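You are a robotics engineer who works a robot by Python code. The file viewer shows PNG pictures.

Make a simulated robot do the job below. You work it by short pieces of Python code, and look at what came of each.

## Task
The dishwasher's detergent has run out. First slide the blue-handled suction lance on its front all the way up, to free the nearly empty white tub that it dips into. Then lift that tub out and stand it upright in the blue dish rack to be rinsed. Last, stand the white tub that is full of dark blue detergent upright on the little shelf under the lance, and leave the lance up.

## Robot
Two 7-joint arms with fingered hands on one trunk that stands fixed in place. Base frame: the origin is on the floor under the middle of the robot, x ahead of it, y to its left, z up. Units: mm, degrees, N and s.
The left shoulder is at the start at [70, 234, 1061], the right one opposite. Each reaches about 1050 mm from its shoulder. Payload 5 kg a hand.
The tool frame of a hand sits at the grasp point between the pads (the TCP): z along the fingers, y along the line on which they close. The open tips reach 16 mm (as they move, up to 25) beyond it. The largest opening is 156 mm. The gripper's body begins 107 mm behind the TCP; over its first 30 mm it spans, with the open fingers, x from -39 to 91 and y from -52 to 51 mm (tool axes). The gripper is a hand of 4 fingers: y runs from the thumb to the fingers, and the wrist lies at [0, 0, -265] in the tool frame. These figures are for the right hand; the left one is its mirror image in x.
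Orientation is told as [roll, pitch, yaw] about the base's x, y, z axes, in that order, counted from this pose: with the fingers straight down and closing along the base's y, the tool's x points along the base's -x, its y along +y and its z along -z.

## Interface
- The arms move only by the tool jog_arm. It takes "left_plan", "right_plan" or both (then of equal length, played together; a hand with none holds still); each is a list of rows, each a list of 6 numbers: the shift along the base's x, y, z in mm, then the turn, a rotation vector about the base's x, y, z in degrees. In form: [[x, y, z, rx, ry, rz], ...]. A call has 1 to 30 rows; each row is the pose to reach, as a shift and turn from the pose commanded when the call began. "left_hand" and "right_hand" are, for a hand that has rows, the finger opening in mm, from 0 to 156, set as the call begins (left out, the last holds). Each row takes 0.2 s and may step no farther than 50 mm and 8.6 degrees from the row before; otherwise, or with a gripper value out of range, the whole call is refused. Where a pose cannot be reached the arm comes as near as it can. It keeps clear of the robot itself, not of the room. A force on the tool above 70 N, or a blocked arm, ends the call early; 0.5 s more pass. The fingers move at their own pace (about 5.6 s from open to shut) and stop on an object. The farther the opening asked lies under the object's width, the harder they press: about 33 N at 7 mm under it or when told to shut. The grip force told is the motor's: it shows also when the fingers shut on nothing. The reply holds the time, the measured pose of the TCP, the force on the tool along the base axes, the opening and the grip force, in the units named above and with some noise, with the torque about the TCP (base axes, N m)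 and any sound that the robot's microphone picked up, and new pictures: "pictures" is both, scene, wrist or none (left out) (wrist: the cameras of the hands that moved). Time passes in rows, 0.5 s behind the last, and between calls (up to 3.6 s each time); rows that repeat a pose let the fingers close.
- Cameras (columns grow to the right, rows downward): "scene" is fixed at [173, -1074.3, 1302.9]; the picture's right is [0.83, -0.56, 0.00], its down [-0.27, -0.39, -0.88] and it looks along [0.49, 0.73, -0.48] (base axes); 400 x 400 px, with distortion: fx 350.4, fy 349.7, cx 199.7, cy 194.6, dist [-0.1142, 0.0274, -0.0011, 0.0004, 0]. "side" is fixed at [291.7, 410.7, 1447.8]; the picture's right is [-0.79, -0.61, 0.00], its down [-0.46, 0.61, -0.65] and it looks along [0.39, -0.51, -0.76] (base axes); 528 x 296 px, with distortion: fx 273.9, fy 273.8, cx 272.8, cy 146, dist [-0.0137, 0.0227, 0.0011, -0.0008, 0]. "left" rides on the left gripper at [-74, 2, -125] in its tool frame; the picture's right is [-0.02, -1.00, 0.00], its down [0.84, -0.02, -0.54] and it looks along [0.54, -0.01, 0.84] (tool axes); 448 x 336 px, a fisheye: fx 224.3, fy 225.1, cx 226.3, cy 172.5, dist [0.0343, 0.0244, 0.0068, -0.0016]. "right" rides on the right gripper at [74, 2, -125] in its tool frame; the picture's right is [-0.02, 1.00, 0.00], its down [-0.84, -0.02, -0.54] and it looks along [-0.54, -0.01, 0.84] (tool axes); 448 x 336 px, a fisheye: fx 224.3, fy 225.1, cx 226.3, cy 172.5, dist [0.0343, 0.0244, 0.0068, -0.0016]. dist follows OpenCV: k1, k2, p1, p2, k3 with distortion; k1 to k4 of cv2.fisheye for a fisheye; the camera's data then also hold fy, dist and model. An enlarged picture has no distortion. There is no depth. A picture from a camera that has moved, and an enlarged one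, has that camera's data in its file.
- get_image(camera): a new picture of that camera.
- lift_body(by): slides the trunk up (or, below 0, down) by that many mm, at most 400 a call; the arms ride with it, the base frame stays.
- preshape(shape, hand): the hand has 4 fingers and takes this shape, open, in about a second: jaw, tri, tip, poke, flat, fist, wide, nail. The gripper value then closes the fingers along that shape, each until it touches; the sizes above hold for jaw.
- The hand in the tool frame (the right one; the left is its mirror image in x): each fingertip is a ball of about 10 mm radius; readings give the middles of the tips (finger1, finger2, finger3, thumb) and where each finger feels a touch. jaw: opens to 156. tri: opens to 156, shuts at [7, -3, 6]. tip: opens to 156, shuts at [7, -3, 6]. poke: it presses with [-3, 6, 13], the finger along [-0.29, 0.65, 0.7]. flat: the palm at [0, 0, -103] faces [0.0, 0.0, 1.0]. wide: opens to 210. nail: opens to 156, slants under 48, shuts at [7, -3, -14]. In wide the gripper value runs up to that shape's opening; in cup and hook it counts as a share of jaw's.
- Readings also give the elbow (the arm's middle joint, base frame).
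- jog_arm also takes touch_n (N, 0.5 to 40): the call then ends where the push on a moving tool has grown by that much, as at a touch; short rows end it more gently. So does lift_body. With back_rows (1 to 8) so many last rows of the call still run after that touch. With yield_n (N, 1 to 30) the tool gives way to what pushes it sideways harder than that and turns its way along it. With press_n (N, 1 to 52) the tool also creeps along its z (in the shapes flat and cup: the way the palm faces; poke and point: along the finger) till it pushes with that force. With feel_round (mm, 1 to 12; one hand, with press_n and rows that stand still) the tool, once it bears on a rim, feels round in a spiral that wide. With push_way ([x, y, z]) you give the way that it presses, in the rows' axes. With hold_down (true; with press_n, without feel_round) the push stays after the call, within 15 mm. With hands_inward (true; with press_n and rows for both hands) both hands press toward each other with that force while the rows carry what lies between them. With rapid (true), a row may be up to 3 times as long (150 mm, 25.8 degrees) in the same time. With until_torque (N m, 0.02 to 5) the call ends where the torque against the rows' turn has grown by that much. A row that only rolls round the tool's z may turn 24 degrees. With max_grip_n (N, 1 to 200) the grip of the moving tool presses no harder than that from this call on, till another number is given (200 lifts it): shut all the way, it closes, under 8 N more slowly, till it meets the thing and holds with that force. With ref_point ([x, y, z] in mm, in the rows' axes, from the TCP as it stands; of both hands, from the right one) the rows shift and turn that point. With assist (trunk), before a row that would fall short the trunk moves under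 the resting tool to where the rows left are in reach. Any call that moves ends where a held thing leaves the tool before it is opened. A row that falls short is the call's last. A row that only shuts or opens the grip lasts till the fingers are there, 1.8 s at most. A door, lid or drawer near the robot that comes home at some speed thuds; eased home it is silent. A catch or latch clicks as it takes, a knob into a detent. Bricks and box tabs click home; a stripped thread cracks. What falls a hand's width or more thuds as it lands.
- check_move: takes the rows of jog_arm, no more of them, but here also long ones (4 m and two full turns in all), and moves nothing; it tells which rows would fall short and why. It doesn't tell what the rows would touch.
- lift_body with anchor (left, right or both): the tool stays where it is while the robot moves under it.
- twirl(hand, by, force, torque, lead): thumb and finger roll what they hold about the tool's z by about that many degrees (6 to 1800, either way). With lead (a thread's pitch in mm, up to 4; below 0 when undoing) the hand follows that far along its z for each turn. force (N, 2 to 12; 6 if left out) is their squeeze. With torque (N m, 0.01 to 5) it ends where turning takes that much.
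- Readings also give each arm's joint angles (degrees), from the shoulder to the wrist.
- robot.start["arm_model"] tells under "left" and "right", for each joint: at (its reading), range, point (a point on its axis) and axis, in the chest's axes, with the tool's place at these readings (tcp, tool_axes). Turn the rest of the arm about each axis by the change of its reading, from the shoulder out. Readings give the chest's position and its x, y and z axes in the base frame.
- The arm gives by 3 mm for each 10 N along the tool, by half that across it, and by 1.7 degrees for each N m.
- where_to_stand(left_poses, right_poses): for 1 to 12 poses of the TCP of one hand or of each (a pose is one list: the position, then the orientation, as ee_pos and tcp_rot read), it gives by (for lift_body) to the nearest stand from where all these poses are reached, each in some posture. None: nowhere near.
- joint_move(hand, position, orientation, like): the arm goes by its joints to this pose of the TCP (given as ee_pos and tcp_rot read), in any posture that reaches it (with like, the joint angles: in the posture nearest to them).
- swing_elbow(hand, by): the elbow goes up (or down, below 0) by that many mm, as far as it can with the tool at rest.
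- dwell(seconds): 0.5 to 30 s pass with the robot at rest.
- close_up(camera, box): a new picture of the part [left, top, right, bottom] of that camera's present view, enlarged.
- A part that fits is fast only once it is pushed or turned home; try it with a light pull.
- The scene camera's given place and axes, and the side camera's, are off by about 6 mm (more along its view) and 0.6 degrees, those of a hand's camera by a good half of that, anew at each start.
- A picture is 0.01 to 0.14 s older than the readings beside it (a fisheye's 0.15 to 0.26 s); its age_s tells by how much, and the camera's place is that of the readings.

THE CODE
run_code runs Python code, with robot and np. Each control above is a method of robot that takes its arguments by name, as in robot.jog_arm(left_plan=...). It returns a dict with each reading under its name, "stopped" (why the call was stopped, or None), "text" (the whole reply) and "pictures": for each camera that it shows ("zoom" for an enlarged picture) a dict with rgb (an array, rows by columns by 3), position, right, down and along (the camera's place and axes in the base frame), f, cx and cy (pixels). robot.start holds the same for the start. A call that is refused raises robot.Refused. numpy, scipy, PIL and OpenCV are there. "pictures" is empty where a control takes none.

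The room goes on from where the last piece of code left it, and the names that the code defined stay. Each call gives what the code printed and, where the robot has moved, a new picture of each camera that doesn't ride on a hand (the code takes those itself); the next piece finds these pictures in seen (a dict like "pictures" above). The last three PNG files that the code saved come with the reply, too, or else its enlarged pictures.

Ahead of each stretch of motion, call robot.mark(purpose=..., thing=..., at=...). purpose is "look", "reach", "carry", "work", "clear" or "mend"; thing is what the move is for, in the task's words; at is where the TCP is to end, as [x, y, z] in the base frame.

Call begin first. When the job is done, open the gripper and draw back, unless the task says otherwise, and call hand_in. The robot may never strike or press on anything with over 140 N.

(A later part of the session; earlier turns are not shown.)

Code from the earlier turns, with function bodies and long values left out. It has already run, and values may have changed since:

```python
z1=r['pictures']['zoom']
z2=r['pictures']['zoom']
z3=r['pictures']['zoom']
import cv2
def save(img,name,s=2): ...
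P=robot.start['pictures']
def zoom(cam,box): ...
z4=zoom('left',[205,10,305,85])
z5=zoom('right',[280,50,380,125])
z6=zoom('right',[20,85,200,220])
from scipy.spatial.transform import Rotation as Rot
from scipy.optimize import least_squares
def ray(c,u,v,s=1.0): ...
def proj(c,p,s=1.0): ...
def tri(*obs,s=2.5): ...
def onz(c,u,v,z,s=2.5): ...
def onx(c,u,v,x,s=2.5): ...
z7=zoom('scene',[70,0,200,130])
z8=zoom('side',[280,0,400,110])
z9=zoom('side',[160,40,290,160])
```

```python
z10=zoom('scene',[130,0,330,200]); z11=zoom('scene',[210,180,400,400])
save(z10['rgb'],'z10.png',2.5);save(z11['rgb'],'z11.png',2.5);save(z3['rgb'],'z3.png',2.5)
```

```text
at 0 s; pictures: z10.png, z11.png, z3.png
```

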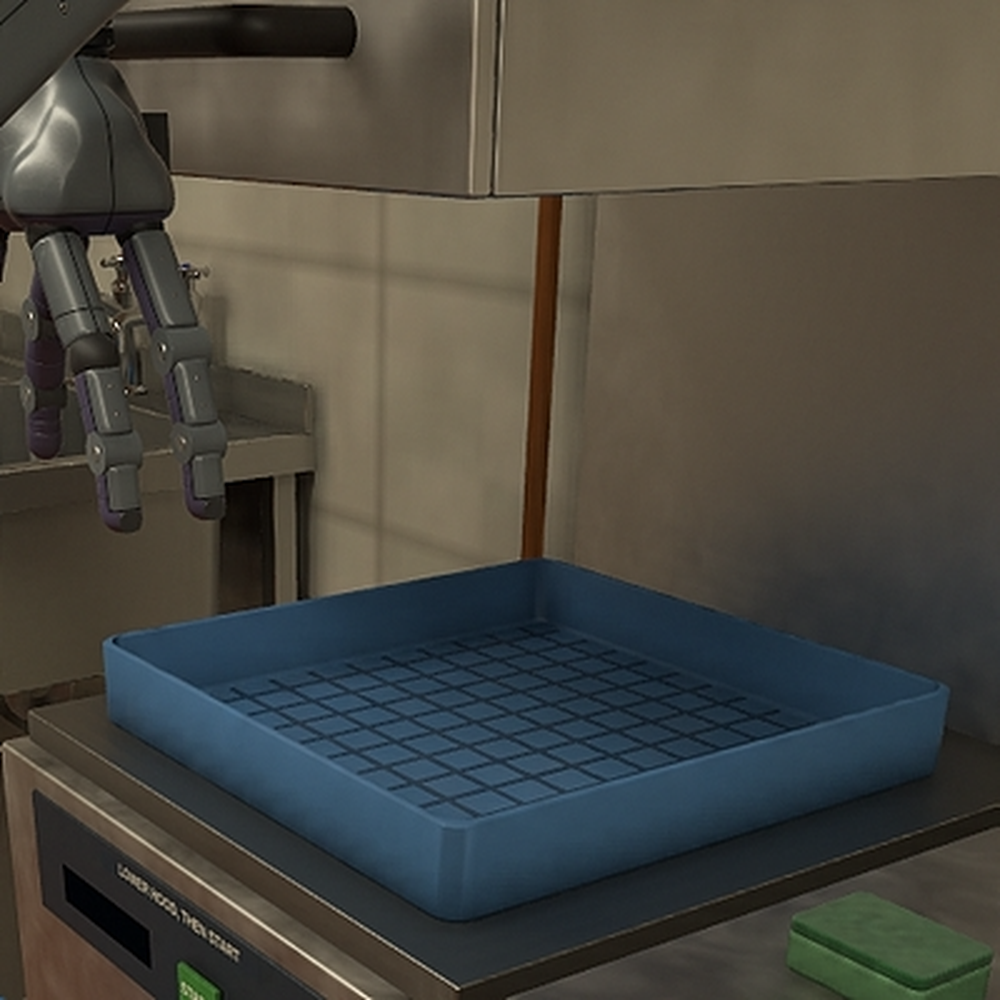

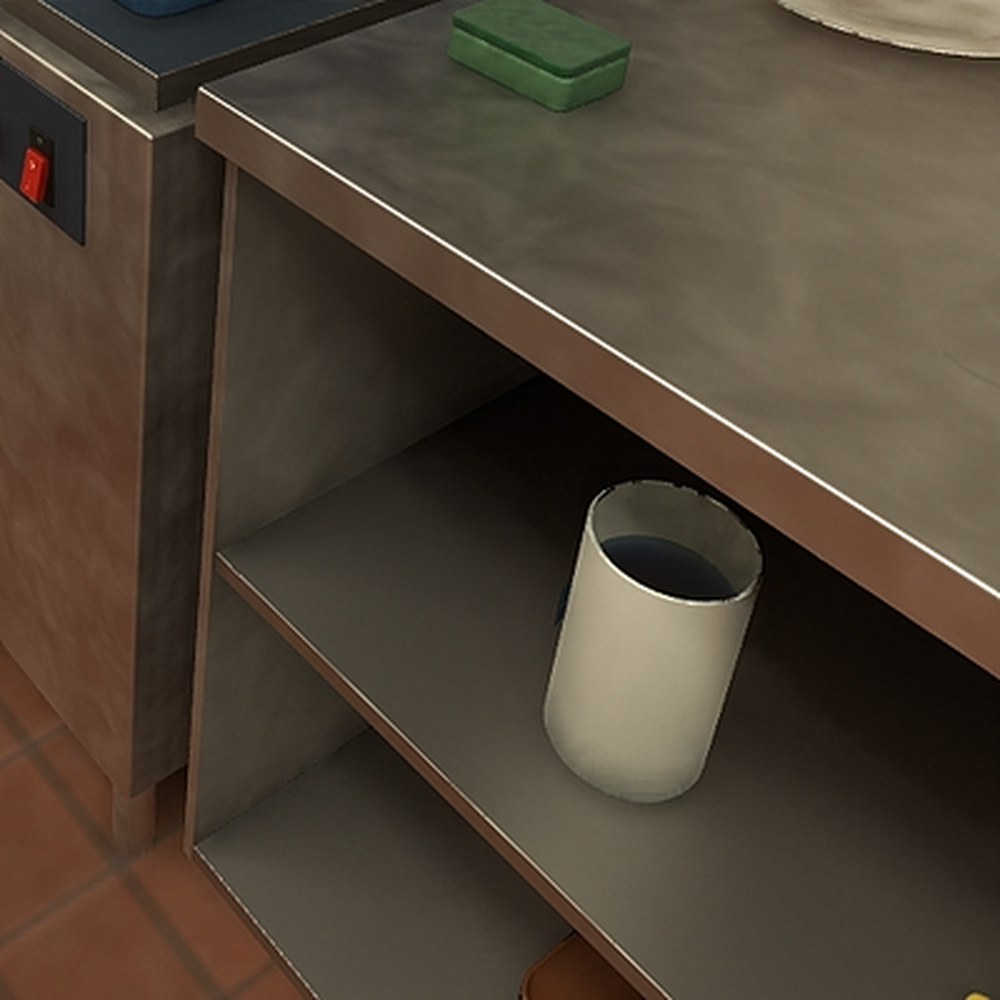

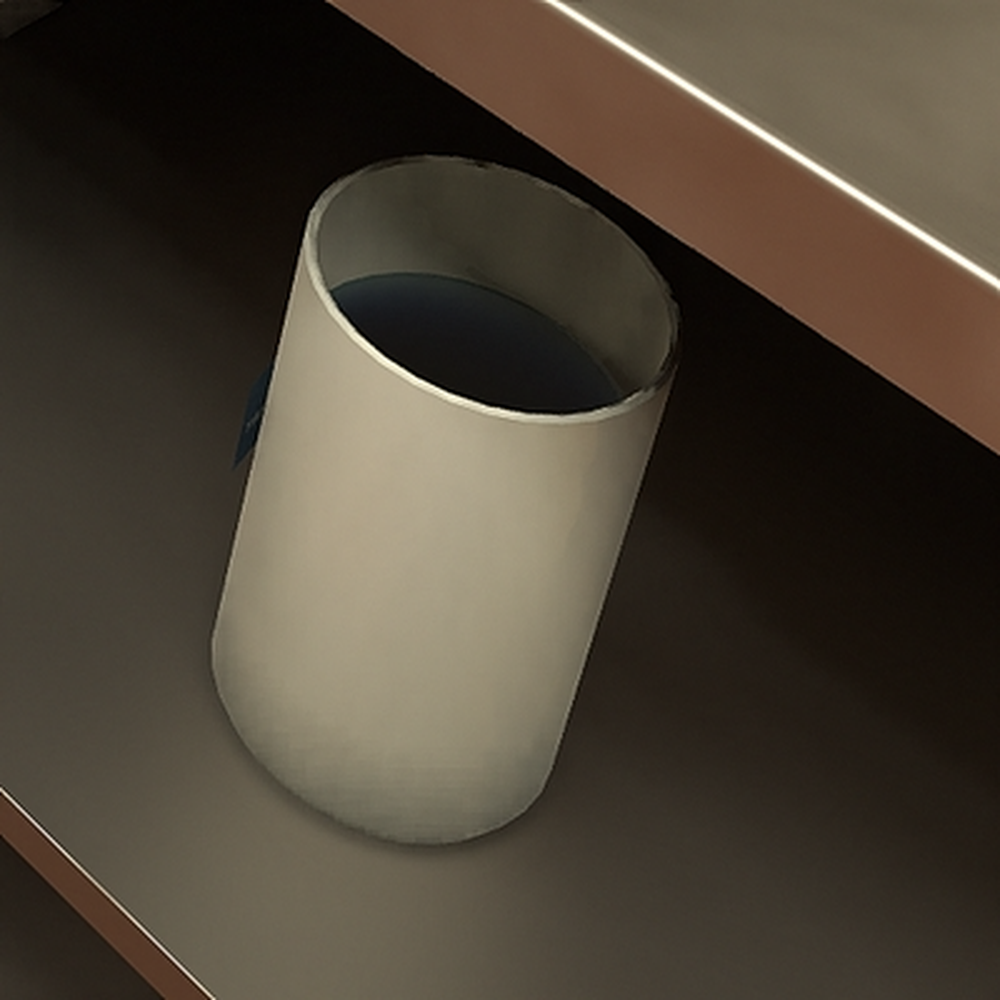

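```python
R0=np.diag([-1.,1,-1])
def Rrpy(rpy): return Rot.from_euler('xyz',rpy,degrees=True).as_matrix()@R0
def rpyR(R): return Rot.from_matrix(R@R0.T).as_euler('xyz',degrees=True)
def tips(st,h): return np.array(st[h+'_ee_pos'])+np.array(st[h+'_fingertips'])@Rrpy(st[h+'_tcp_rot']).T
S=robot.start
TR=tips(S,'right');TL=tips(S,'left');print(TR,TL)
for n,zs in (('scene',[z1,z3,z7,z10,z11,P['scene']]),('side',[z2,z8,z9,P['side']]),('left',[z4,P['left']]),('right',[z5,z6,P['right']])):
    for z in zs: z['name']=n
pts={
'h-y':[(z1,436,229),(z2,661,151),(z4,727,725),(z5,522,703)],
'h+y':[(z1,364,160),(z2,559,263),(z4,468,720),(z5,730,698)],
'sf-y':[(z1,392,935),(z2,831,447),(z4,656,871),(z5,181,408)],
'sf+y':[(z1,251,738),(z2,647,688),(z4,280,861),(z5,516,401)],
'sb-y':[(z1,684,811),(z4,702,470),(z5,138,711)],
'sb+y':[(z2,440,526),(z4,293,459)],
'bb-y':[(z1,573,211),(z2,512,132),(z4,659,422),(z5,502,871)],
'bb+y':[(z1,543,190),(z2,474,174),(z4,558,420),(z5,570,870)],
'bf-y':[(z1,390,271),(z2,656,230),(z5,556,646)],
'bf+y':[(z1,362,246),(z2,619,274),(z5,631,642)],
'bfb-y':[(z1,397,350),(z2,659,272),(z5,515,625)],
'dw+y':[(z2,158,103),(z4,42,294),(z10,3,744)],
'dw-y':[(z6,1001,568),(z8,520,520),(z11,151,138)],
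'tray-y':[(z6,1031,627),(z8,482,480),(z11,158,77)],
'tray+y':[(z4,137,131),(z10,30,711)],
'tab':[(z6,911,634),(z8,550,411),(z11,203,89)],
'tabbot':[(z6,921,598),(z8,543,461),(z11,196,137)],
'us+y':[(z6,1020,424),(z11,220,553)],
'us-y':[(z6,20,446),(z8,926,350)],
'ls+y':[(z6,1078,324),(z11,196,846)],
'ls-y':[(z6,330,344),(z8,838,625)],
}
known=[(z7,648,770,TR[3]),(z7,774,752,TR[2]),(z7,418,680,TR[0]),(z7,533,667,TR[1]),(z7,235,565,TL[2]),(z7,329,556,TL[3]),
(z8,630,184,TR[1]),(z8,740,220,TR[0]),(z8,938,45,TR[3]),(z9,783,247,TL[3]),(z9,893,299,TL[2]),(z9,458,655,TL[1])]
names=['scene','side','left','right']
CORR={n:np.zeros(6) for n in names}
def cor(c,d=None,name=None):
    d=CORR[name or c['name']] if d is None else d
    B=np.stack([c['right'],c['down'],c['along']],1)
    B2=B@Rot.from_rotvec(d[3:],degrees=True).as_matrix()
    o=dict(c);o['position']=np.array(c['position'])+B@d[:3];o['right'],o['down'],o['along']=B2.T
    return o
keys=list(pts)
x0=np.concatenate([np.zeros(24)]+[tri(*pts[k])[0] for k in keys])
def res(x):
    D={n:x[6*i:6*i+6] for i,n in enumerate(names)};X={k:x[24+3*i:27+3*i] for i,k in enumerate(keys)}
    r=[]
    for n in names:
        s=np.array([4,4,7,.4,.4,.4])*(1 if n in('scene','side') else .55); r+=list(D[n]/s)
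    def e(c,u,v,p,sig):
        o,d=ray(cor(c,D[c['name']]),u,v,2.5);w=p-o;return list((w-d*(w@d))/sig)
    for k in keys:
        for c,u,v in pts[k]: r+=e(c,u,v,X[k],1.2 if k[:2] not in('us','ls') else 2.5)
    for c,u,v,p in known: r+=e(c,u,v,p,1.2)
    for a,b in (('sf-y','sf+y'),('sf-y','sb-y'),('sf-y','sb+y'),('dw+y','dw-y'),('us+y','us-y'),('ls+y','ls-y'),('tray-y','tray+y')): r.append((X[a][2]-X[b][2])/1)
    return np.array(r)
sol=least_squares(res,x0,loss='soft_l1');print(sol.cost,len(sol.fun))
np.set_printoptions(precision=2)
for i,n in enumerate(names): CORR[n]=sol.x[6*i:6*i+6];print(n,CORR[n])
np.set_printoptions(precision=1)
X={k:sol.x[24+3*i:27+3*i] for i,k in enumerate(keys)}
for k in keys: print(k,X[k],tri(*[(cor(c),u,v) for c,u,v in pts[k]])[1])
```

```text
[[ 523.1 -203.1 1125.5]
 [ 566.6 -203.2 1125.3]
 [ 566.9 -377.4 1126. ]
 [ 523.2 -377.3 1126. ]] [[ 604.   269.8 1125.5]
 [ 560.1  270.  1126.4]
 [ 560.8   95.1 1125.8]
 [ 603.7   94.8 1125.7]]
15.246528275448599 256
scene [1.54 1.43 4.3  0.21 0.19 0.17]
side [-2.57 -2.86 -4.63 -0.3   0.04  0.23]
left [1.36 1.16 1.16 0.02 0.09 0.16]
right [-0.44  1.79 -2.95 -0.03  0.04 -0.11]
h-y [619.1  45.5 610.2] [0.4 1.2 1.2 0.2]
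h+y [618.6 114.9 611.3] [1.4 1.4 0.7 1.7]
sf-y [550.3   1.8 313.5] [0.7 0.6 0.2 0.5]
sf+y [550.5 157.1 313.8] [0.5 0.3 0.2 0.6]
sb-y [687.1   2.7 313.6] [0.5 0.7 0.5]
sb+y [686.2 157.6 313.5] [0.3 0.3]
bb-y [687.3  67.7 585.1] [1.  0.8 0.4 0.5]
bb+y [687.1  94.  583.7] [0.1 1.  0.7 0.4]
bf-y [605.9  66.3 584.6] [0.7 0.4 0.8]
bf+y [605.2  92.2 584.4] [0.2 0.3 0.3]
bfb-y [605.4  67.3 547.5] [0.1 0.1 0. ]
dw+y [692.5 216.  797.6] [0.2 0.3 0.5]
dw-y [ 693.7 -416.1  797.5] [0.4 0.5 0.3]
tray-y [ 712.5 -397.2  828.5] [0.3 0.1 0.3]
tray+y [711.5 198.  828.5] [0.4 0.4]
tab [ 704.1 -452.9  847.8] [1.1 0.9 0.7]
tabbot [ 701.6 -454.1  814.4] [1.2 1.4 1.2]
us+y [ 726.2 -475.1  452. ] [0.1 0.1]
us-y [  727.  -1338.5   452. ] [0.2 0.2]
ls+y [ 723.1 -472.9  101.8] [0.7 0.7]
ls-y [  725.9 -1345.7   101.8] [0. 0.]
at 0 s; pictures: none, as the robot has not moved
```

```python
def fitcirc(obs,x0,fixz=None):
    def f(x):
        r=[]
        for c,L in obs:
            for u,v in L:
                p=onz(cor(c),u,v,x[2] if fixz is None else fixz);r.append(np.hypot(p[0]-x[0],p[1]-x[1])-x[3])
        return np.array(r)
    s=least_squares(f,x0);return s.x,np.abs(s.fun).max()
print('empty rim',fitcirc([(z1,[(252,455),(370,508),(496,428),(390,375),(300,497),(450,484),(300,396)]),(z2,[(541,372),(650,472),(760,365),(700,277),(580,450)]),(z4,[(360,775),(500,940),(420,632),(600,900),(400,895)]),(z5,[(382,600),(555,438),(644,530),(430,497)])],[600,80,500,52]))
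print('empty base',fitcirc([(z1,[(400,847),(340,836),(480,828),(515,795)]),(z2,[(660,609),(600,592),(700,600)]),(z4,[(337,740),(360,660),(400,615)]),(z5,[(243,535),(262,590),(290,440)])],[600,80,313,52],313.6))
print('full rim',fitcirc([(z3,[(305,235),(430,155),(560,195),(680,320),(550,422),(420,385),(340,320),(640,400)]),(z8,[(610,432),(590,455),(560,463),(603,413)])],[830,-730,630,52]))
print('full base',fitcirc([(z3,[(215,680),(250,752),(330,818),(430,845),(500,830),(540,795)]),(z8,[(530,642),(560,636),(576,622)]),(z6,[(797,565),(780,528),(740,507)])],[830,-730,452,52],452))
print('full base scene only',fitcirc([(z3,[(215,680),(250,752),(330,818),(430,845),(500,830),(540,795)])],[830,-730,452,52],452))
for zz in (590,600,610): print('liq',zz,fitcirc([(z3,[(335,288),(400,272),(500,295),(580,345),(622,395)])],[830,-730,452,52],zz))
c=cor(z10)
print('hood corner',onx(c,485,196,693),onx(c,485,196,712),'hood left',onx(c,175,176,700))
print('hood handle',[onx(c,355,30,x) for x in (640,660,690,710)],[onx(c,240,30,x) for x in (620,640,660)])
print('rack f-y top',tri((c,455,824),(cor(z9),1095,108)))
print('rack f+y top',tri((c,108,640),(cor(z9),515,585)))
print('rack f-y bot',tri((c,455,920),(cor(z9),1093,212)))
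print('rack back', onz(c,945,686,899),onz(c,540,558,899))
print('grid',onz(c,473,804,835),onz(cor(z9),988,166,835),onz(c,232,690,835),onz(cor(z9),938,145,835))
```

```text
empty rim (array([598.2,  86.8, 495.9,  49.8]), np.float64(2.2927570090213223))
empty base (array([599.4,  88.1, 313. ,  46.4]), np.float64(1.951608925768106))
full rim (array([ 841.9, -746.1,  630.2,   48.8]), np.float64(1.8288269671552513))
full base (array([ 842.4, -746.5,  452. ,   48. ]), np.float64(2.685252247423989))
full base scene only (array([ 844.7, -745.3,  456.6,   49.2]), np.float64(0.27246089004331964))
liq 590 (array([ 836.7, -748.4,  452. ,   47.1]), np.float64(0.6424935222946004))
liq 600 (array([ 827.4, -752.9,  452. ,   46.4]), np.float64(0.6334388222596274))
liq 610 (array([ 818.1, -757.5,  452. ,   45.7]), np.float64(0.6243820044812338))
hood corner [ 693.  -421.3 1253.8] [ 712.  -397.3 1252.1] hood left [ 700.  -120.2 1250.7]
hood handle [array([ 640. , -394.6, 1318.9]), array([ 660. , -365.4, 1319.8]), array([ 690. , -321.6, 1321. ]), array([ 710. , -292.3, 1321.9])] [array([ 620. , -332.2, 1320. ]), array([ 640. , -298.8, 1320.9]), array([ 660. , -265.5, 1321.8])]
rack f-y top (array([ 757.5, -333.4,  901.9]), array([1.6, 1.6]))
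rack f+y top (array([755.7, 129.9, 899.2]), array([0.9, 0.9]))
rack f-y bot (array([ 756.4, -334. ,  834. ]), array([2.1, 2.1]))
rack back [1223.  -327.7  899. ] [1218.1  137.2  899. ]
grid [ 885.4 -189.3  835. ] [ 833.3 -331.   835. ] [872.2 132.2 835. ] [ 872.6 -330.4  835. ]
at 0 s; pictures: none, as the robot has not moved
```

```python
def Rside(yaw,pitch,flip=False):
    # fingers point along yaw, pitched down by pitch; closing horizontally
    R=Rot.from_euler('z',yaw,degrees=True).as_matrix()@Rot.from_euler('y',-(90-pitch),degrees=True).as_matrix()@R0
    return R@np.diag([-1.,-1,1]) if flip else R
def Rlance(tilt,sgn): return Rot.from_euler('y',-tilt,degrees=True).as_matrix()@Rot.from_euler('z',90*sgn,degrees=True).as_matrix()@R0
def row(p0,Ra,p,Rb): return [float(a) for a in np.r_[np.array(p)-p0,Rot.from_matrix(Rb@Ra.T).as_rotvec(degrees=True)]]
AM=robot.start['arm_model']
def fk(h,q,chest):
    m=AM[h];R=np.eye(3);t=np.zeros(3);ps=[];ax=[]
    for i in range(7):
        p=np.array(m['point'][i]);a=np.array(m['axis'][i]);a=a/np.linalg.norm(a)
        ps.append(R@p+t+chest);ax.append(R@a)
        Ri=Rot.from_rotvec(a*np.radians(q[i]-m['at'][i])).as_matrix()
        t=t+R@(p-Ri@p);R=R@Ri
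    return R@np.array(m['tcp'])+t+chest,R@np.array(m['tool_axes']).T,np.array(ps),np.array(ax)
def ik(h,q,p,R,chest,n=30):
    q=np.array(q,float);rg=np.array(AM[h]['range'])
    for _ in range(n):
        pp,RR,ps,ax=fk(h,q,chest)
        e=np.r_[(p-pp)/300,Rot.from_matrix(R@RR.T).as_rotvec()]
        if np.linalg.norm(e)<1e-4:break
        J=np.vstack([np.cross(ax,pp-ps).T/300,ax.T])
        q=np.clip(q+np.degrees(J.T@np.linalg.solve(J@J.T+1e-3*np.eye(6),e)),rg[:,0],rg[:,1])
    return q,np.linalg.norm(e)
def sim(h,q,W,chest):
    p0,Ra,_,_=fk(h,q,chest)
    for p,R in W:
        p=np.array(p,float);rv=Rot.from_matrix(R@Ra.T).as_rotvec();mx=0
        for s in np.linspace(0,1,16)[1:]:
            q,e=ik(h,q,p0+(p-p0)*s,Rot.from_rotvec(rv*s).as_matrix()@Ra,chest);mx=max(mx,e)
        ps=fk(h,q,chest)[2];print(p,q,'err %.3f'%mx,'elb',ps[3],'wr',ps[5]);p0,Ra=p,R
    return q
pL=np.array(S['left_ee_pos']);RL=Rrpy(S['left_tcp_rot'])
for sg in (1,-1):
    Rl=Rlance(35,sg);Rt=Rside(-15,20)
    W=[([570,80,680],Rl),([619,80,610],Rl),([619,80,820],Rl),([560,80,880],Rl),([470,120,490],Rt),([600,87,440],Rt),([500,110,460],Rt),([520,110,1055],Rt),([860,20,1055],Rt),([860,20,965],Rt),([560,120,1060],Rt)]
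    print(sg);sim('left',S['left_joint angles'],W,np.array(S['chest position']))
    print(robot.check_move(left_plan=[row(pL,RL,p,R) for p,R in W])['text'])
# robot base
print('base led',tri((cor(P['scene']),138,888),(cor(P['side']),940,634),(cor(P['left']),585,288,2)))
print('estop',tri((cor(P['scene']),85,742),(cor(P['left']),453,285,2)))
```

```text
1
[570.  80. 680.] [  91.    46.4 -108.6  120.1 -135.1   68.5   86.9] err 0.000 elb [ 336.2  466.4 1055.3] wr [418.2  80.  896.9]
[619.  80. 610.] [  85.1   40.8 -110.5  107.4 -139.1   61.    86.1] err 0.000 elb [ 355.2  439.7 1025.4] wr [467.2  80.  826.8]
[619.  80. 820.] [ 101.6   48.2 -100.5  116.1 -117.3   72.8   73.6] err 0.000 elb [ 325.3  473.9 1107.5] wr [ 467.2   80.  1036.8]
[560.  80. 880.] [ 107.1   51.9  -96.5  125.  -111.1   79.8   75.6] err 0.000 elb [ 303.7  490.1 1129.1] wr [ 408.2   80.  1096.8]
[470. 120. 490.] [  87.3  -18.7 -147.   116.5 -164.    97.4   84.6] err 0.771 elb [ 396.4  103.9 1018.4] wr [163.8  14.  670.8]
[600.  87. 440.] [  82.3   -8.7 -147.    94.3 -164.    77.4   74.9] err 0.763 elb [408.8 162.6 987.6] wr [313.1  -8.  607.1]
[500. 110. 460.] [  84.1  -14.8 -147.   108.9 -164.    91.8   80.7] err 0.733 elb [401.6 126.7 999.2] wr [202.4  -1.9 643. ]
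[ 520.  110. 1055.] [ 170.    74.9 -137.6  144.  -118.6   55.6  -17.9] err 0.728 elb [ 114.5  567.2 1168. ] wr [ 306.4  188.3 1166.2]
[ 860.   20. 1055.] [ 133.    25.8 -129.    86.9 -119.1   28.7  -13.4] err 0.051 elb [ 324.5  363.3 1269.6] wr [ 619.7   84.3 1145.5]
[860.  20. 965.] [ 124.2   26.4 -126.8   90.3 -138.    32.1    0.9] err 0.000 elb [ 351.9  366.5 1228.5] wr [ 619.7   84.3 1055.5]
[ 560.  120. 1060.] [ 167.    71.6 -138.5  143.  -120.    50.8  -19.1] err 0.000 elb [ 124.7  560.2 1183.7] wr [ 319.7  184.3 1150.5]
left hand would fall short: row 5, 6, 7, 8, 9, 10, 11 (row 5: joint 3, 5 at its end (1 is at the shoulder); short by 145.0 mm and 40.0 degrees; another posture of the arm reaches the last pose; with assist the robot looks for a place from which the rows are in reach)
left fingertips at the last pose, as now bent (base frame): [[595.0, 202.0, 1079.0], [580.0, 206.0, 1038.0], [535.0, 36.0, 1038.0], [550.0, 32.0, 1079.0]]
-1
[570.  80. 680.] [  97.    44.  -114.6  119.8 -133.1   65.9  -89.9] err 0.000 elb [ 344.   456.4 1080.7] wr [418.1  80.  896.8]
[619.  80. 610.] [  90.3   38.4 -116.4  107.2 -137.2   58.7  -90.4] err 0.000 elb [ 364.7  428.8 1048.4] wr [467.1  80.  826.8]
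[619.  80. 820.] [ 107.9   46.8 -107.1  115.9 -114.8   69.6 -104.6] err 0.000 elb [ 324.7  468.2 1133. ] wr [ 467.1   80.  1036.8]
[560.  80. 880.] [ 113.9   50.9 -103.3  124.8 -108.7   76.4 -103. ] err 0.000 elb [ 299.3  486.1 1154.2] wr [ 408.1   80.  1096.8]
[470. 120. 490.] [  87.3  -18.7 -147.   116.5 -164.    97.4   84.6] err 0.794 elb [ 396.4  103.9 1018.4] wr [163.8  13.9 670.8]
[600.  87. 440.] [  82.3   -8.7 -147.    94.3 -164.    77.4   74.9] err 0.763 elb [408.8 162.6 987.6] wr [313.1  -8.  607.1]
[500. 110. 460.] [  84.1  -14.8 -147.   108.9 -164.    91.8   80.7] err 0.733 elb [401.6 126.7 999.2] wr [202.4  -1.9 643. ]
[ 520.  110. 1055.] [ 170.    74.9 -137.6  144.  -118.6   55.6  -17.9] err 0.728 elb [ 114.5  567.2 1168. ] wr [ 306.4  188.3 1166.2]
[ 860.   20. 1055.] [ 133.    25.8 -129.    86.9 -119.1   28.7  -13.4] err 0.051 elb [ 324.5  363.3 1269.6] wr [ 619.7   84.3 1145.5]
[860.  20. 965.] [ 124.2   26.4 -126.8   90.3 -138.    32.1    0.9] err 0.000 elb [ 351.9  366.5 1228.5] wr [ 619.7   84.3 1055.5]
[ 560.  120. 1060.] [ 167.    71.6 -138.5  143.  -120.    50.8  -19.1] err 0.000 elb [ 124.7  560.2 1183.7] wr [ 319.7  184.3 1150.5]
left hand would fall short: row 5, 6, 7, 8, 9 (row 5: joint 5 at its end (1 is at the shoulder); short by 189.0 mm and 43.0 degrees; another posture of the arm reaches the last pose; with assist the robot looks for a place from which the rows are in reach)
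left fingertips at the last pose, as now bent (base frame): [[595.0, 202.0, 1079.0], [580.0, 206.0, 1038.0], [535.0, 36.0, 1038.0], [550.0, 32.0, 1079.0]]
base led (array([ 186.8, -165.2,  264.2]), array([0.7, 2.3, 2.5]))
estop (array([186.5, 167.8, 267.1]), array([0.2, 0.2]))
at 0 s; pictures: scene, side
```

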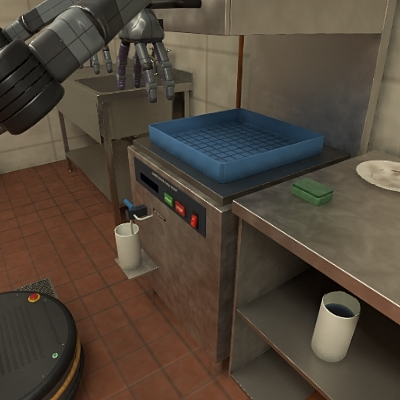

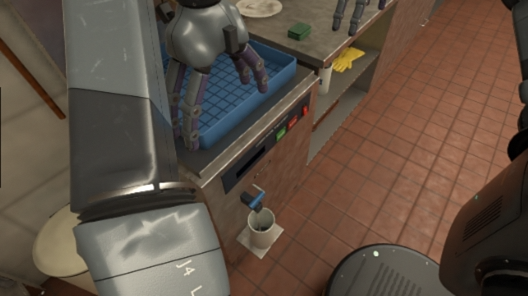

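```python
def swivel(h,q,chest):
    _,_,ps,_=fk(h,q,chest);s,e,w=ps[1],ps[3],ps[5];n=(w-s)/np.linalg.norm(w-s)
    out=np.array([0,1. if h=='left' else -1.,0]);a=out-n*(out@n);a/=np.linalg.norm(a);b=np.cross(n,a)*(1 if h=='left' else -1)
    return np.degrees(np.arctan2((e-s)@b,(e-s)@a))  # 0: outward, +: up/forward, -: down/back
def ik_sw(h,q,p,R,chest,sw):
    def f(q):
        pp,RR,_,_=fk(h,q,chest)
        return np.r_[(p-pp)/5,Rot.from_matrix(R@RR.T).as_rotvec(degrees=True),swivel(h,q,chest)-sw]
    s=least_squares(f,q);return (s.x+180)%360-180,s.cost
print(swivel('left',S['left_joint angles'],np.array(S['chest position'])),swivel('right',S['right_joint angles'],np.array(S['chest position'])))
for zc in (1061,861):
  ch=np.array([1.2,0,zc])
  for nm,p,R in (('lance lo',[619,80,610],Rlance(35,1)),('lance hi',[619,80,820],Rlance(35,1)),('pretub',[490,120,480],Rside(-20,20)),('tub',[600,87,440],Rside(-20,20)),('mid',[560,130,750],Rside(-20,20)),('high',[620,130,1055],Rside(-20,20)),('rack',[860,20,965],Rside(-20,20))):
    print(zc,nm)
    for sw in (30,0,-30,-60,-85):
        q,c=ik_sw('left',[60,40,-70,100,-60,-30,0],np.array(p,float),R,ch,sw)
        print('   ',sw,q,'%.2f'%c,fk('left',q,ch)[2][3])
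```

```text
-2.1100277232298814 5.076437351004017
1061 lance lo
    30 [  95.    37.  -135.4  118.5   27.8  -57.5  -67.6] 0.00 [ 366.3  426.9 1063.2]
    0 [ 60.6  46.2 -99.6 117.3  19.8 -69.6 -90.2] 0.00 [300.4 465.  925.5]
    -30 [  25.7   37.8  -63.2  115.3    7.6  -77.3 -112.8] 0.00 [212.7 425.6 801.1]
    -60 [   4.2   16.1  -21.4  113.6 -177.9   79.3   26.1] 0.00 [126.8 319.9 723.5]
    -85 [ -5.2  -4.3  -9.6 115.6 170.2  76.4   6.9] 0.00 [ 71.6 201.6 709.6]
1061 lance hi
    30 [ 126.3   41.  -133.9  133.    58.3  -59.3  -79.4] 0.00 [ 310.8  446.  1209.1]
    0 [ 87.5  51.  -97.5 132.   47.4 -80.3 -93.6] 0.00 [ 317.1  486.1 1046. ]
    -30 [  48.3   41.5  -60.9  130.    31.2  -97.1 -110.9] 0.00 [292.4 444.8 885.3]
    -60 [  25.9   18.2  -21.5  122.7 -166.2  106.7   28.8] 0.00 [245.9 331.9 770.8]
    -85 [  16.1   -1.4  -31.4  123.1  -11.4 -107.2 -153.7] 0.00 [195.2 208.  731.8]
1061 pretub
    30 [  59.2   46.8 -130.1  113.5  130.8   67.9   35.1] 0.00 [282.4 472.5 910.3]
    0 [ 19.9  57.3 -84.8 114.5 120.1  48.5  20.9] 0.00 [147.8 511.6 857.7]
    -30 [-18.9  46.2 -39.5 114.9 114.8  26.7   5.3] 0.00 [ 11.6 473.  808.7]
    -60 [-34.5  23.2 -11.7 109.9 153.    0.1 -50.8] 1.03 [-87.  366.3 774.8]
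    -85 [-38.1   3.3 -12.4  99.8 -39.1   9.5 121.1] 0.00 [-120.5  247.1  764.9]
1061 tub
    30 [-123.6  143.6   59.    94.6  135.4   57.3   38.1] 0.00 [311.3 419.5 881.5]
    0 [-151.6  136.3   95.8   95.8  125.1   41.1   22. ] 0.00 [205.6 452.6 819.3]
    -30 [  0.6  35.8 -47.   96.2 121.2  22.3   2.4] 0.00 [ 96.4 420.  762.5]
    -60 [-14.5  17.1 -18.   90.5 154.7   0.1 -53.5] 3.09 [ 16.5 327.3 725.3]
    -85 [-18.9   0.6 -15.8  82.6 -28.8   6.2 112.8] 0.00 [-12.8 228.5 718.3]
1061 mid
    30 [-61.5 120.8  30.8 142.9 164.3  56.2  25.3] 0.00 [ 255.3  526.8 1129.1]
    0 [ 43.5  79.  -72.7 142.  170.   43.6  -5.7] 0.00 [145.3 572.6 996.9]
    -30 [ -20.7   57.    -7.1  139.3 -173.5   34.   -45.9] 0.00 [ 32.5 526.1 867.4]
    -60 [ -29.5   28.1    2.1  135.6 -151.8   32.5  -92.3] 0.00 [-52.8 400.2 775.7]
    -85 [ -32.     3.6    5.3  134.  -140.7   38.5 -124.9] 0.00 [-86.9 258.8 746.5]
1061 high
    30 [  -5.2  121.2   25.   133.3 -119.9   30.2  -17.7] 0.00 [ 118.   526.8 1251.9]
    0 [ 101.8   79.3  -80.6  133.5 -121.1   49.   -40.3] 0.00 [ 165.   572.8 1086.3]
    -30 [  34.2   57.5  -10.5  134.3 -129.    67.4  -59.3] 0.00 [206.5 526.9 919.2]
    -60 [  25.    28.3    1.7  135.9 -140.9   83.   -79.6] 0.00 [231.3 401.3 795.1]
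    -85 [  22.3    3.5    7.1  137.8 -153.7   92.2  -98.6] 0.00 [233.9 259.3 749.1]
1061 rack
    30 [ 117.4   33.3 -118.6   89.7 -136.    28.4  -13. ] 0.00 [ 352.9  402.5 1189.8]
    0 [  88.6   40.5  -82.7   90.  -138.    39.1  -39.5] 0.00 [ 359.5  436.9 1058.2]
    -30 [  60.1   32.6  -46.6   91.  -145.7   49.4  -62.1] 0.00 [349.9 402.9 926.6]
    -60 [  42.7   14.3  -20.7   92.6 -156.1   57.4  -84.1] 0.00 [326.6 309.4 829.9]
    -85 [  35.5   -4.5   -4.6   94.2 -165.8   61.5 -102.5] 0.00 [301.1 203.4 795.2]
861 lance lo
    30 [ 124.8   40.9 -134.1  132.7   56.5  -59.3  -78.7] 0.00 [ 314.8  445.8 1002.9]
    0 [ 86.1  50.9 -97.7 131.7  45.8 -79.9 -93.4] 0.00 [316.9 485.9 839.8]
    -30 [  46.9   41.4  -61.   129.7   29.8  -96.3 -111.1] 0.00 [288.3 444.5 679.8]
    -60 [  24.5   18.2  -21.4  122.7 -166.9  105.5   28.5] 0.00 [238.9 331.8 566.6]
    -85 [  14.7   -1.4  -31.3  122.9  -12.  -105.7 -153.9] 0.00 [187.4 207.8 528.9]
861 lance hi
    30 [-29.2 140.5  53.2 128.1  94.4 -62.8 -98.9] 0.00 [ 228.4  436.8 1102.9]
    0 [ 114.2   48.8  -92.1  128.    78.   -86.3 -100.3] 0.00 [305.1 476.5 964.9]
    -30 [  77.7   37.8  -47.8  110.2 -122.   108.4   53.3] 0.00 [361.4 430.  820.5]
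    -60 [  56.7   17.   -22.5  114.  -151.3  125.4   33.8] 0.00 [371.7 324.2 700.1]
    -85 [ 46.5  -3.9 -10.4 119.1 177.8 131.1   9.5] 0.00 [347.3 204.2 643.6]
861 pretub
    30 [-81.8 121.8  33.1 143.8 149.1  67.6  26. ] 0.00 [273.4 522.7 862.7]
    0 [ 28.5  76.9 -76.3 144.  147.2  49.6   3.1] 0.00 [130.7 568.6 767.5]
    -30 [-34.3  56.3 -11.4 142.4 159.1  30.9 -29.3] 0.00 [-15.2 522.4 677.6]
    -60 [ -44.3   27.6    0.2  135.2 -157.6   17.7  -93.1] 0.00 [-123.2  396.4  615.5]
    -85 [ -47.4    3.5    1.1  130.7 -125.    22.4 -146.2] 0.00 [-164.8  255.6  599.4]
861 tub
    30 [-93.8 130.5  50.6 125.  155.9  58.8  25.7] 0.00 [316.6 484.3 824.1]
    0 [ 40.1  61.3 -79.7 125.  155.6  44.7  -0.7] 0.00 [202.3 526.4 714.1]
    -30 [ -4.2  48.1 -31.2 123.1 167.6  30.6 -36.5] 0.00 [ 80.9 483.7 612.3]
    -60 [ -20.7   23.4  -10.5  117.8 -161.1   22.   -91.4] 0.00 [-13.5 367.9 545.9]
    -85 [ -26.1    1.    -2.   114.3 -137.5   25.1 -135.9] 0.00 [-54.3 238.7 531.2]
861 mid
    30 [  -7.   118.8   17.2  148.8 -149.2   38.4    6.6] 0.00 [ 123.5  536.9 1033.7]
    0 [  53.8   87.9  -46.7  147.5 -140.6   46.   -28.5] 0.00 [113.9 583.9 857.6]
    -30 [  -2.3   58.9    7.5  147.4 -139.7   56.8  -57.1] 0.00 [ 96.4 536.8 682.2]
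    -60 [  -5.1   28.9    8.9  148.  -143.9   67.7  -82.8] 0.00 [ 76.2 408.1 554.4]
    -85 [  -6.9    3.9    9.3  149.  -150.2   75.1 -103.8] 0.00 [ 61.3 263.1 509.5]
861 high
    30 [  4.4 126.9  30.2 115.5 -73.1  34.7 -56.4] 0.00 [  81.8  504.7 1086.8]
    0 [131.8  68.1 -88.7 115.1 -95.8  59.2 -53. ] 0.00 [190.8 547.5 969.2]
    -30 [  79.5   53.   -28.9  115.9 -114.    82.2  -60. ] 0.00 [296.5 504.8 848.5]
    -60 [  64.9   26.6   -6.2  118.  -134.4  101.8  -74.2] 0.00 [370.9 387.7 756.9]
    -85 [  61.1    3.     5.1  121.  -155.5  113.2  -92. ] 0.00 [393.9 255.3 720.4]
861 rack
    30 [ 135.1   29.9 -124.2   79.4  -90.7   27.   -47.7] 0.00 [ 308.6  385.4 1073.4]
    0 [ 108.9   36.7  -86.2   80.1 -112.5   45.1  -54. ] 0.00 [355.2 417.6 960.6]
    -30 [  82.8   29.7  -49.2   81.8 -131.3   60.4  -66.3] 0.00 [388.6 386.4 842.7]
    -60 [  66.4   12.7  -21.4   84.4 -150.3   71.9  -82.1] 0.00 [399.7 299.5 750.7]
    -85 [  59.6   -5.1   -3.6   87.  -166.5   77.5  -97.2] 0.00 [389.2 200.7 712.1]
at 0 s; pictures: none, as the robot has not moved
```

```python
Rl=Rlance(30,1)
def back(p,R,d): return np.array(p,float)-R[:,2]*d
Rt=Rside(-50,20,True);Rm=Rside(-60,20,True)
W=[(back([619,80,610],Rl,80),Rl),([619,80,610],Rl),([619,80,820],Rl),(back([619,80,820],Rl,50),Rl),([520,190,780],Rm),([520,190,620],Rm),(back([598,87,440],Rt,120),Rt),([598,87,440],Rt),([530,165,455],Rt),([545,170,600],Rm),([560,170,750],Rm),([590,150,900],Rm),([660,120,1055],Rt),([850,20,1055],Rt),([850,20,965],Rt),([760,130,1040],Rt),([600,300,1060],Rt)]
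sim('left',S['left_joint angles'],W,np.array(S['chest position']))
print(robot.check_move(left_plan=[row(pL,RL,p,R) for p,R in W])['text'])
for zc in (850,800):
  for ye in (30,40):
    print(zc,ye)
    Rf=Rside(-5,15);Re=Rside(ye,15)
    q=sim('right',S['right_joint angles'],[([610,-720,600+1061-zc],Rf)],np.array(S['chest position']))
    sim('right',q,[([843,-746,565],Rf),([600,-720,585],Rf),([560,-500,550],Rside(25,15)),([540,-280,500],Rside(45,15)),([520,-100,450],Rside(45,15)),(back([615,80,435],Rside(ye,0),100),Re),([615,80,427],Re),(back([615,80,427],Re,140),Re)],np.array([1.2,0,zc]))
```

```text
[579.   80.  679.3] [  92.7   45.3 -109.   115.5 -126.8   66.4   81.5] err 0.000 elb [ 340.5  461.4 1063.3] wr [446.7  80.  908.5]
[619.  80. 610.] [  86.8   40.  -111.   104.4 -130.7   59.7   80.8] err 0.000 elb [ 358.6  436.2 1033.2] wr [486.7  80.  839.3]
[619.  80. 820.] [ 102.8   47.  -101.2  112.4 -110.7   73.    69.6] err 0.000 elb [ 329.   468.8 1113.3] wr [ 486.7   80.  1049.3]
[594.   80.  863.3] [ 106.3   49.   -98.7  116.2 -106.8   77.2   69.8] err 0.000 elb [ 317.3  477.3 1128.3] wr [ 461.7   80.  1092.5]
[520. 190. 780.] [  86.3   98.1 -125.2  126.3   -5.4   24.9  -30.5] err 0.000 elb [  47.1  585.3 1043.7] wr [395.7 405.4 870.5]
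[520. 190. 620.] [  79.4   79.9 -136.   115.8   39.7   28.   -79.3] err 0.000 elb [ 149.   575.6 1022.5] wr [395.7 405.4 710.5]
[525.5 173.4 481. ] [  57.6   62.2 -125.   102.8   76.6   36.1 -110.5] err 0.000 elb [219.4 531.8 944.5] wr [365.7 364.  571.6]
[598.  87. 440.] [  54.2   44.9 -119.    88.7   85.9   33.4 -112.5] err 0.000 elb [279.8 461.5 890.9] wr [438.1 277.6 530.5]
[530. 165. 455.] [  55.2   57.6 -124.7   97.8   77.7   38.2 -110.2] err 0.000 elb [233.6 515.9 925.4] wr [370.1 355.6 545.5]
[545. 170. 600.] [  78.1   72.6 -134.9  112.2   49.4   28.3  -85.2] err 0.000 elb [ 190.5  562.  1012.3] wr [420.7 385.4 690.5]
[560. 170. 750.] [ 101.6   87.4 -142.5  122.3   12.6   21.1  -45.2] err 0.000 elb [ 111.6  583.7 1042.9] wr [435.7 385.4 840.5]
[590. 150. 900.] [ 114.2   89.6 -133.4  121.9  -22.7   25.3    4. ] err 0.000 elb [ 104.1  584.8 1051.3] wr [465.7 365.4 990.5]
[ 660.  120. 1055.] [ 131.1   76.8 -128.8  114.9  -42.8   23.1   48.3] err 0.000 elb [ 163.9  569.8 1114.8] wr [ 500.1  310.6 1145.5]
[ 850.   20. 1055.] [ 109.5   43.  -114.3   80.   -22.2   20.5   33.9] err 0.000 elb [ 337.1  451.2 1141.1] wr [ 690.1  210.6 1145.5]
[850.  20. 965.] [  97.6   44.4 -109.1   81.5  -21.7   15.8   25.1] err 0.000 elb [ 342.7  457.4 1086.7] wr [ 690.2  210.6 1055.5]
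[ 760.  130. 1040.] [ 113.2   65.5 -116.    98.1  -29.    24.    33.1] err 0.000 elb [ 235.2  541.2 1115.8] wr [ 600.2  320.6 1130.5]
[ 600.  300. 1060.] [ 122.5  101.6 -113.9  112.4  -41.3   47.9   35. ] err 0.000 elb [  43.2  583.8 1027.7] wr [ 440.1  490.6 1150.5]
every row is in reach
left fingertips at the last pose, as now bent (base frame): [[531.0, 246.0, 1038.0], [540.0, 234.0, 1079.0], [675.0, 347.0, 1079.0], [666.0, 358.0, 1038.0]]
850 30
[ 610. -720.  811.] [ 151.5  134.7 -140.3   86.4  -70.4   28.3   28.9] err 0.000 elb [ -17.5 -498.2  845.1] wr [ 355.4 -697.8  879.4]
[ 843. -746.  565.] [ 170.   128.9 -147.    55.1  -80.9   27.9   26.8] err 1.099 elb [  62.3 -518.4  641.9] wr [ 363.8 -815.6  617.3]
[ 600. -720.  585.] [ 157.6  141.9 -137.6   86.   -79.3   34.8   28.8] err 1.001 elb [  -6.6 -467.8  597.8] wr [ 345.4 -697.8  653.4]
[ 560. -500.  550.] [ 147.   147.  -144.1  100.1  -64.    48.8    9.8] err 0.000 elb [ -61.4 -441.1  597.2] wr [ 328.4 -608.1  618.5]
[ 540. -280.  500.] [ 145.   147.  -147.   111.9  -68.4   49.3    4.1] err 0.524 elb [ -69.8 -439.9  600.8] wr [ 341.3 -530.2  655.2]
[ 520. -100.  450.] [ 130.6  134.1 -147.   133.6  -63.6    9.4   -7.6] err 1.296 elb [ -86.9 -498.5  678.5] wr [ 322.4 -400.5  734.5]
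[528.4  30.  435. ] [ -23.8   21.9  -21.3  119.6 -164.    14.2   83.6] err 1.117 elb [ -34.6 -353.4  535.3] wr [307.1 -97.8 503.5]
[615.  80. 427.] [  -8.8   13.   -25.3  105.6 -164.    17.1   81.5] err 0.000 elb [  47.4 -299.   504. ] wr [393.7 -47.8 495.5]
[497.9  12.4 463.2] [ -30.7   24.1  -17.8  127.1 -162.2   15.2   82.2] err 0.000 elb [ -67.8 -368.   554.7] wr [ 276.6 -115.4  531.7]
850 40
[ 610. -720.  811.] [ 151.5  134.7 -140.3   86.4  -70.4   28.3   28.9] err 0.000 elb [ -17.5 -498.2  845.1] wr [ 355.4 -697.8  879.4]
[ 843. -746.  565.] [ 170.   128.9 -147.    55.1  -80.9   27.9   26.8] err 1.099 elb [  62.3 -518.4  641.9] wr [ 363.8 -815.6  617.3]
[ 600. -720.  585.] [ 157.6  141.9 -137.6   86.   -79.3   34.8   28.8] err 1.001 elb [  -6.6 -467.8  597.8] wr [ 345.4 -697.8  653.4]
[ 560. -500.  550.] [ 147.   147.  -144.1  100.1  -64.    48.8    9.8] err 0.000 elb [ -61.4 -441.1  597.2] wr [ 328.4 -608.1  618.5]
[ 540. -280.  500.] [ 145.   147.  -147.   111.9  -68.4   49.3    4.1] err 0.524 elb [ -69.8 -439.9  600.8] wr [ 341.3 -530.2  655.2]
[ 520. -100.  450.] [ 130.6  134.1 -147.   133.6  -63.6    9.4   -7.6] err 1.296 elb [ -86.9 -498.5  678.5] wr [ 322.4 -400.5  734.5]
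[538.4  15.7 435. ] [  77.7   47.2 -136.8  112.   -62.2  -48.2   47.8] err 0.000 elb [ 315.3 -476.2  772.3] wr [ 342.6 -148.6  503.4]
[615.  80. 427.] [  76.3   34.8 -130.8   99.2  -54.4  -44.2   49.4] err 0.000 elb [ 360.1 -413.7  757.5] wr [419.2 -84.3 495.4]
[511.4  -6.9 463.2] [  80.9   54.4 -139.6  119.4  -64.4  -47.3   45.6] err 0.000 elb [ 286.4 -506.7  790.3] wr [ 315.6 -171.2  531.7]
800 30
[ 610. -720.  861.] [ 148.2  131.1 -135.3   89.2  -74.    29.8   37.5] err 0.000 elb [ -21.6 -513.4  867.1] wr [ 355.4 -697.8  929.4]
[ 843. -746.  565.] [  90.2   70.  -120.7   61.8   75.4   13.2  -62.3] err 1.334 elb [ 218.  -554.   783.8] wr [ 588.4 -723.7  633.4]
[ 600. -720.  585.] [  90.7  114.4 -105.3  108.1  114.7   -1.3 -119.8] err 0.000 elb [ -45.1 -566.7  790. ] wr [ 345.4 -697.7  653.4]
[ 560. -500.  550.] [ 121.5  129.5 -125.7  120.9  126.2  -32.  -151.4] err 0.000 elb [ -92.2 -521.6  677.8] wr [ 328.4 -608.   618.5]
[ 540. -280.  500.] [ 125.8  122.2 -144.5  131.   127.   -27.9 -160.3] err 0.000 elb [ -52.3 -541.   678.2] wr [ 359.3 -460.7  568.5]
[ 520. -100.  450.] [ 103.    76.4 -146.5  139.   119.4   27.5 -143.7] err 0.995 elb [ 175.  -570.8  796. ] wr [ 339.3 -280.7  518.5]
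[528.4  30.  435. ] [  85.8   40.5 -126.8  133.2  154.6   66.8 -158.7] err 0.000 elb [ 353.1 -441.8  759.9] wr [307.1 -97.8 503.5]
[615.  80. 427.] [  85.1   31.1 -120.7  117.9  161.3   59.5 -157.6] err 0.000 elb [ 384.  -390.7  756.3] wr [393.7 -47.8 495.5]
[497.9  12.4 463.2] [  89.2   45.5 -128.8  140.9  154.8   68.3 -160.7] err 0.000 elb [ 335.1 -466.4  775.7] wr [ 276.5 -115.4  531.7]
800 40
[ 610. -720.  861.] [ 148.2  131.1 -135.3   89.2  -74.    29.8   37.5] err 0.000 elb [ -21.6 -513.4  867.1] wr [ 355.4 -697.8  929.4]
[ 843. -746.  565.] [  90.2   70.  -120.7   61.8   75.4   13.2  -62.3] err 1.334 elb [ 218.  -554.   783.8] wr [ 588.4 -723.7  633.4]
[ 600. -720.  585.] [  90.7  114.4 -105.3  108.1  114.7   -1.3 -119.8] err 0.000 elb [ -45.1 -566.7  790. ] wr [ 345.4 -697.7  653.4]
[ 560. -500.  550.] [ 121.5  129.5 -125.7  120.9  126.2  -32.  -151.4] err 0.000 elb [ -92.2 -521.6  677.8] wr [ 328.4 -608.   618.5]
[ 540. -280.  500.] [ 125.8  122.2 -144.5  131.   127.   -27.9 -160.3] err 0.000 elb [ -52.3 -541.   678.2] wr [ 359.3 -460.7  568.5]
[ 520. -100.  450.] [ 103.    76.4 -146.5  139.   119.4   27.5 -143.7] err 0.995 elb [ 175.  -570.8  796. ] wr [ 339.3 -280.7  518.5]
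[538.4  15.7 435. ] [  92.2   46.9 -132.9  133.   145.6   51.3 -153.3] err 0.000 elb [ 329.2 -473.8  787.7] wr [ 342.6 -148.6  503.5]
[615.  80. 427.] [  89.7   33.8 -125.6  118.2  153.4   48.1 -151.7] err 0.000 elb [ 377.8 -406.7  779.3] wr [419.2 -84.3 495.5]
[511.4  -6.9 463.2] [  97.4   54.2 -136.5  140.4  145.5   50.  -155.7] err 0.000 elb [ 296.2 -505.2  805.3] wr [ 315.6 -171.2  531.7]
at 0 s; pictures: scene, side
```

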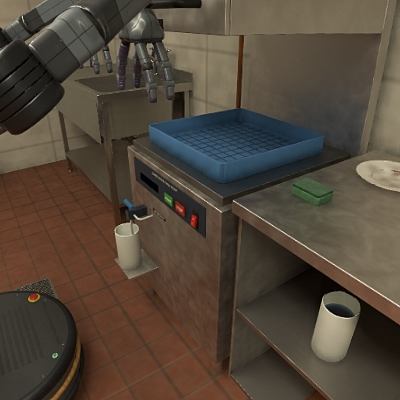

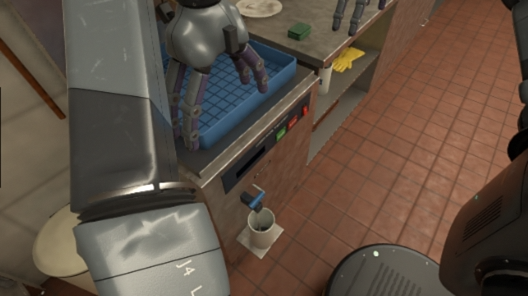

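```python
from scipy.interpolate import PchipInterpolator, BSpline
CMD={'left':(pL.copy(),RL.copy()),'right':(np.array(S['right_ee_pos']),Rrpy(S['right_tcp_rot']))}
LAST=S
def path(h,W,n=None,vmax=42,wmax=7.5,start=None,ramp=(.22,.25)):
    """B-spline with W as control poses (rounded corners), eased timing"""
    p0,Ra=start or CMD[h]
    C=np.array([[0]*6]+[row(p0,Ra,p,R) for p,R in W],float)
    k=min(2,len(C)-1);kn=np.r_[[0]*k,np.linspace(0,1,len(C)-k+1),[1]*k]
    D=BSpline(kn,C,k)(np.linspace(0,1,800))
    d=np.diff(D,axis=0);c=np.maximum(np.linalg.norm(d[:,:3],axis=1)/vmax,np.linalg.norm(d[:,3:],axis=1)/wmax)
    s=np.r_[0,np.cumsum(c)]
    t=np.linspace(0,1,1001);v=np.minimum(1,np.minimum(t/max(ramp[0],1e-6),(1-t)/max(ramp[1],1e-6)));u=np.r_[0,np.cumsum((v[1:]+v[:-1])/2)];mean=u[-1]/1000;u/=u[-1]
    n=n or int(np.ceil(s[-1]/mean))
    ss=np.interp(np.arange(1,n+1)/n,t,u)*s[-1]
    return np.stack([np.interp(ss,s,D[:,j]) for j in range(6)],1).round(2).tolist()
def poses(h,rows,start=None):
    p0,Ra=start or CMD[h]
    return [(p0+np.array(r[:3]),Rot.from_rotvec(r[3:],degrees=True).as_matrix()@Ra) for r in rows]
def show(r,h):
    print('t',r['time_s'],'stopped',r['stopped'])
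    for k in r:
        if k.startswith(h) or k in('chest position',) or 'sound' in k: print('  ',k,r[k])
def go(h,rows,hand=None,**kw):
    global LAST
    a={h+'_plan':rows}
    if hand is not None:a[h+'_hand']=hand
    r=robot.jog_arm(**a,**kw);LAST=r
    if r['stopped'] or 'yield_n' in kw or 'press_n' in kw: CMD[h]=(np.array(r[h+'_ee_pos']),Rrpy(r[h+'_tcp_rot']))
    else: CMD[h]=poses(h,rows)[-1]
    show(r,h);return r
def simrows(h,rows,q=None,chest=None,start=None,every=2):
    q=LAST[h+'_joint angles'] if q is None else q;chest=np.array(LAST['chest position']) if chest is None else chest
    for i,(p,R) in enumerate(poses(h,rows,start)):
        q,e=ik(h,q,p,R,chest);ps=fk(h,q,chest)[2]
        if i%every==0 or i==len(rows)-1 or e>.002: print(i,p,q,'%.3f'%e,'el',ps[3],'wr',ps[5])
    return q
Rl=Rlance(15,1);H=np.array([619,80.2,610.5])
rows=path('left',[([550,100,860],Rl),(back(H,Rl,100),Rl),(H,Rl)])
print(len(rows));simrows('left',rows)
ck=robot.check_move(left_plan=rows);print(ck['text'])
if 'every row is in reach' in ck['text']:
    robot.mark(purpose='reach',thing='blue-handled suction lance',at=H.tolist())
    r=go('left',rows,hand=54,pictures='wrist');print(r['text'])
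    save(r['pictures']['left']['rgb'],'l.png')
    za=zoom('scene',[100,170,180,270]);save(za['rgb'],'za.png',2.5)
```

```text
23
0 [ 582.   181.8 1129.9] [121.4  42.9 -90.5  77.6 -70.7 114.7 -50.3] 0.000 el [ 309.8  449.  1206.6] wr [ 581.5  182.7 1394.6]
2 [ 580.   176.7 1112.8] [120.5  44.5 -90.9  80.9 -70.6 112.1 -43.3] 0.000 el [ 306.9  456.6 1199.8] wr [ 575.9  180.7 1377.4]
4 [ 576.1  166.3 1078. ] [118.9  47.4 -91.9  87.1 -71.  106.8 -29.7] 0.000 el [ 300.8  470.  1187.1] wr [ 564.   175.5 1342.3]
6 [ 571.6  152.9 1032.8] [117.1  50.3 -93.6  94.3 -72.8 100.1 -12.5] 0.000 el [ 294.2  483.1 1173.1] wr [ 548.1  166.2 1296.1]
8 [567.7 139.3 985.7] [115.3  52.2 -95.8 100.6 -75.9  93.6   4.8] 0.000 el [ 290.3  491.4 1161. ] wr [ 532.2  153.8 1247.6]
10 [564.5 125.4 935.7] [113.3  52.9 -98.5 105.9 -80.3  87.5  22.8] 0.000 el [ 291.4  494.3 1150.7] wr [ 517.2  138.1 1195.8]
12 [562.9 110.7 880.2] [ 110.7   51.9 -101.8  109.6  -86.2   81.7   41.6] 0.000 el [ 300.   490.1 1140.6] wr [ 504.6  118.7 1138.3]
14 [566.5  94.4 809.3] [ 106.5   48.3 -105.8  110.6  -93.9   75.8   60.7] 0.000 el [ 320.1  475.1 1125.9] wr [ 499.1   95.5 1065.3]
16 [586.   84.7 731.9] [ 100.5   43.8 -109.4  105.7  -99.7   69.4   64.2] 0.000 el [ 343.4  454.6 1100.6] wr [517.5  84.7 987.6]
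18 [604.4  81.  664.6] [  94.9   39.8 -111.9   99.5 -103.6   63.8   64.4] 0.000 el [ 360.3  435.3 1073.9] wr [536.   81.  920.3]
20 [615.4  80.2 624. ] [  91.4   37.3 -113.1   95.1 -105.4   60.4   64. ] 0.000 el [ 368.9  422.7 1055.9] wr [546.9  80.2 879.7]
22 [619.   80.2 610.5] [  90.3   36.5 -113.4   93.5 -105.9   59.3   63.9] 0.000 el [ 371.5  418.3 1049.5] wr [550.5  80.2 866.2]
every row is in reach
left fingertips at the last pose, as now bent (base frame): [[535.0, 103.0, 583.0], [535.0, 59.0, 583.0], [705.0, 59.0, 628.0], [705.0, 103.0, 628.0]]
t 4.9 stopped None
   left_ee_pos [619.0, 80.1, 609.7]
   left_tcp_rot [-15.0, -0.1, 90.1]
   left_contact_force [-1.7, -0.4, -0.6]
   left_ft_torque [-0.02, -0.01, 0.01]
   left_width 52.9
   left_grasp_force 0.0
   left_shape jaw
   left_fingertips [[-21.7, 35.8, 6.4], [22.1, 36.5, 5.9], [22.1, -36.5, 6.3], [-21.9, -35.5, 7.2]]
   left_joint angles [91.8, 35.9, -115.3, 93.4, -104.9, 58.5, 64.3]
   left_elbow [372.3, 417.1, 1055.3]
   left joints allow a turn about the tool's z of [230.0, -110.0]
   chest position [0.1, -0.9, 1061.3]
time_s: 4.9
left_ee_pos: [619.0, 80.1, 609.7]
left_tcp_rot: [-15.0, -0.1, 90.1]
left_contact_force: [-1.7, -0.4, -0.6]
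left_ft_torque: [-0.02, -0.01, 0.01]
left_width: 52.9
left_grasp_force: 0.0
left_shape: jaw
left_fingertips: [[-21.7, 35.8, 6.4], [22.1, 36.5, 5.9], [22.1, -36.5, 6.3], [-21.9, -35.5, 7.2]]
left_joint angles: [91.8, 35.9, -115.3, 93.4, -104.9, 58.5, 64.3]
left_elbow: [372.3, 417.1, 1055.3]
right_ee_pos: [545.2, -290.1, 1131.9]
right_tcp_rot: [-0.1, 0.0, 0.1]
right_contact_force: [-0.7, -0.7, -0.3]
right_ft_torque: [-0.01, -0.01, 0.03]
right_width: 155.8
right_grasp_force: 0.1
right_shape: jaw
right_fingertips: [[21.8, 87.0, 6.1], [-21.7, 86.9, 6.3], [-21.6, -87.3, 6.0], [22.1, -87.2, 6.0]]
right_joint angles: [133.1, 56.5, -103.1, 84.2, -68.2, 115.2, 119.7]
right_elbow: [235.7, -508.3, 1206.1]
left joints allow a turn about the tool's z of: [230.0, -110.0]
trunk travel left (down, up): [-447.0, 493.0]
chest position: [0.1, -0.9, 1061.3]
chest axes: [[1.0, 0.0, -0.0001], [0.0, 1.0, 0.0], [0.0001, 0.0, 1.0]]
at 5 s; pictures: scene, side, l.png, za.png
```

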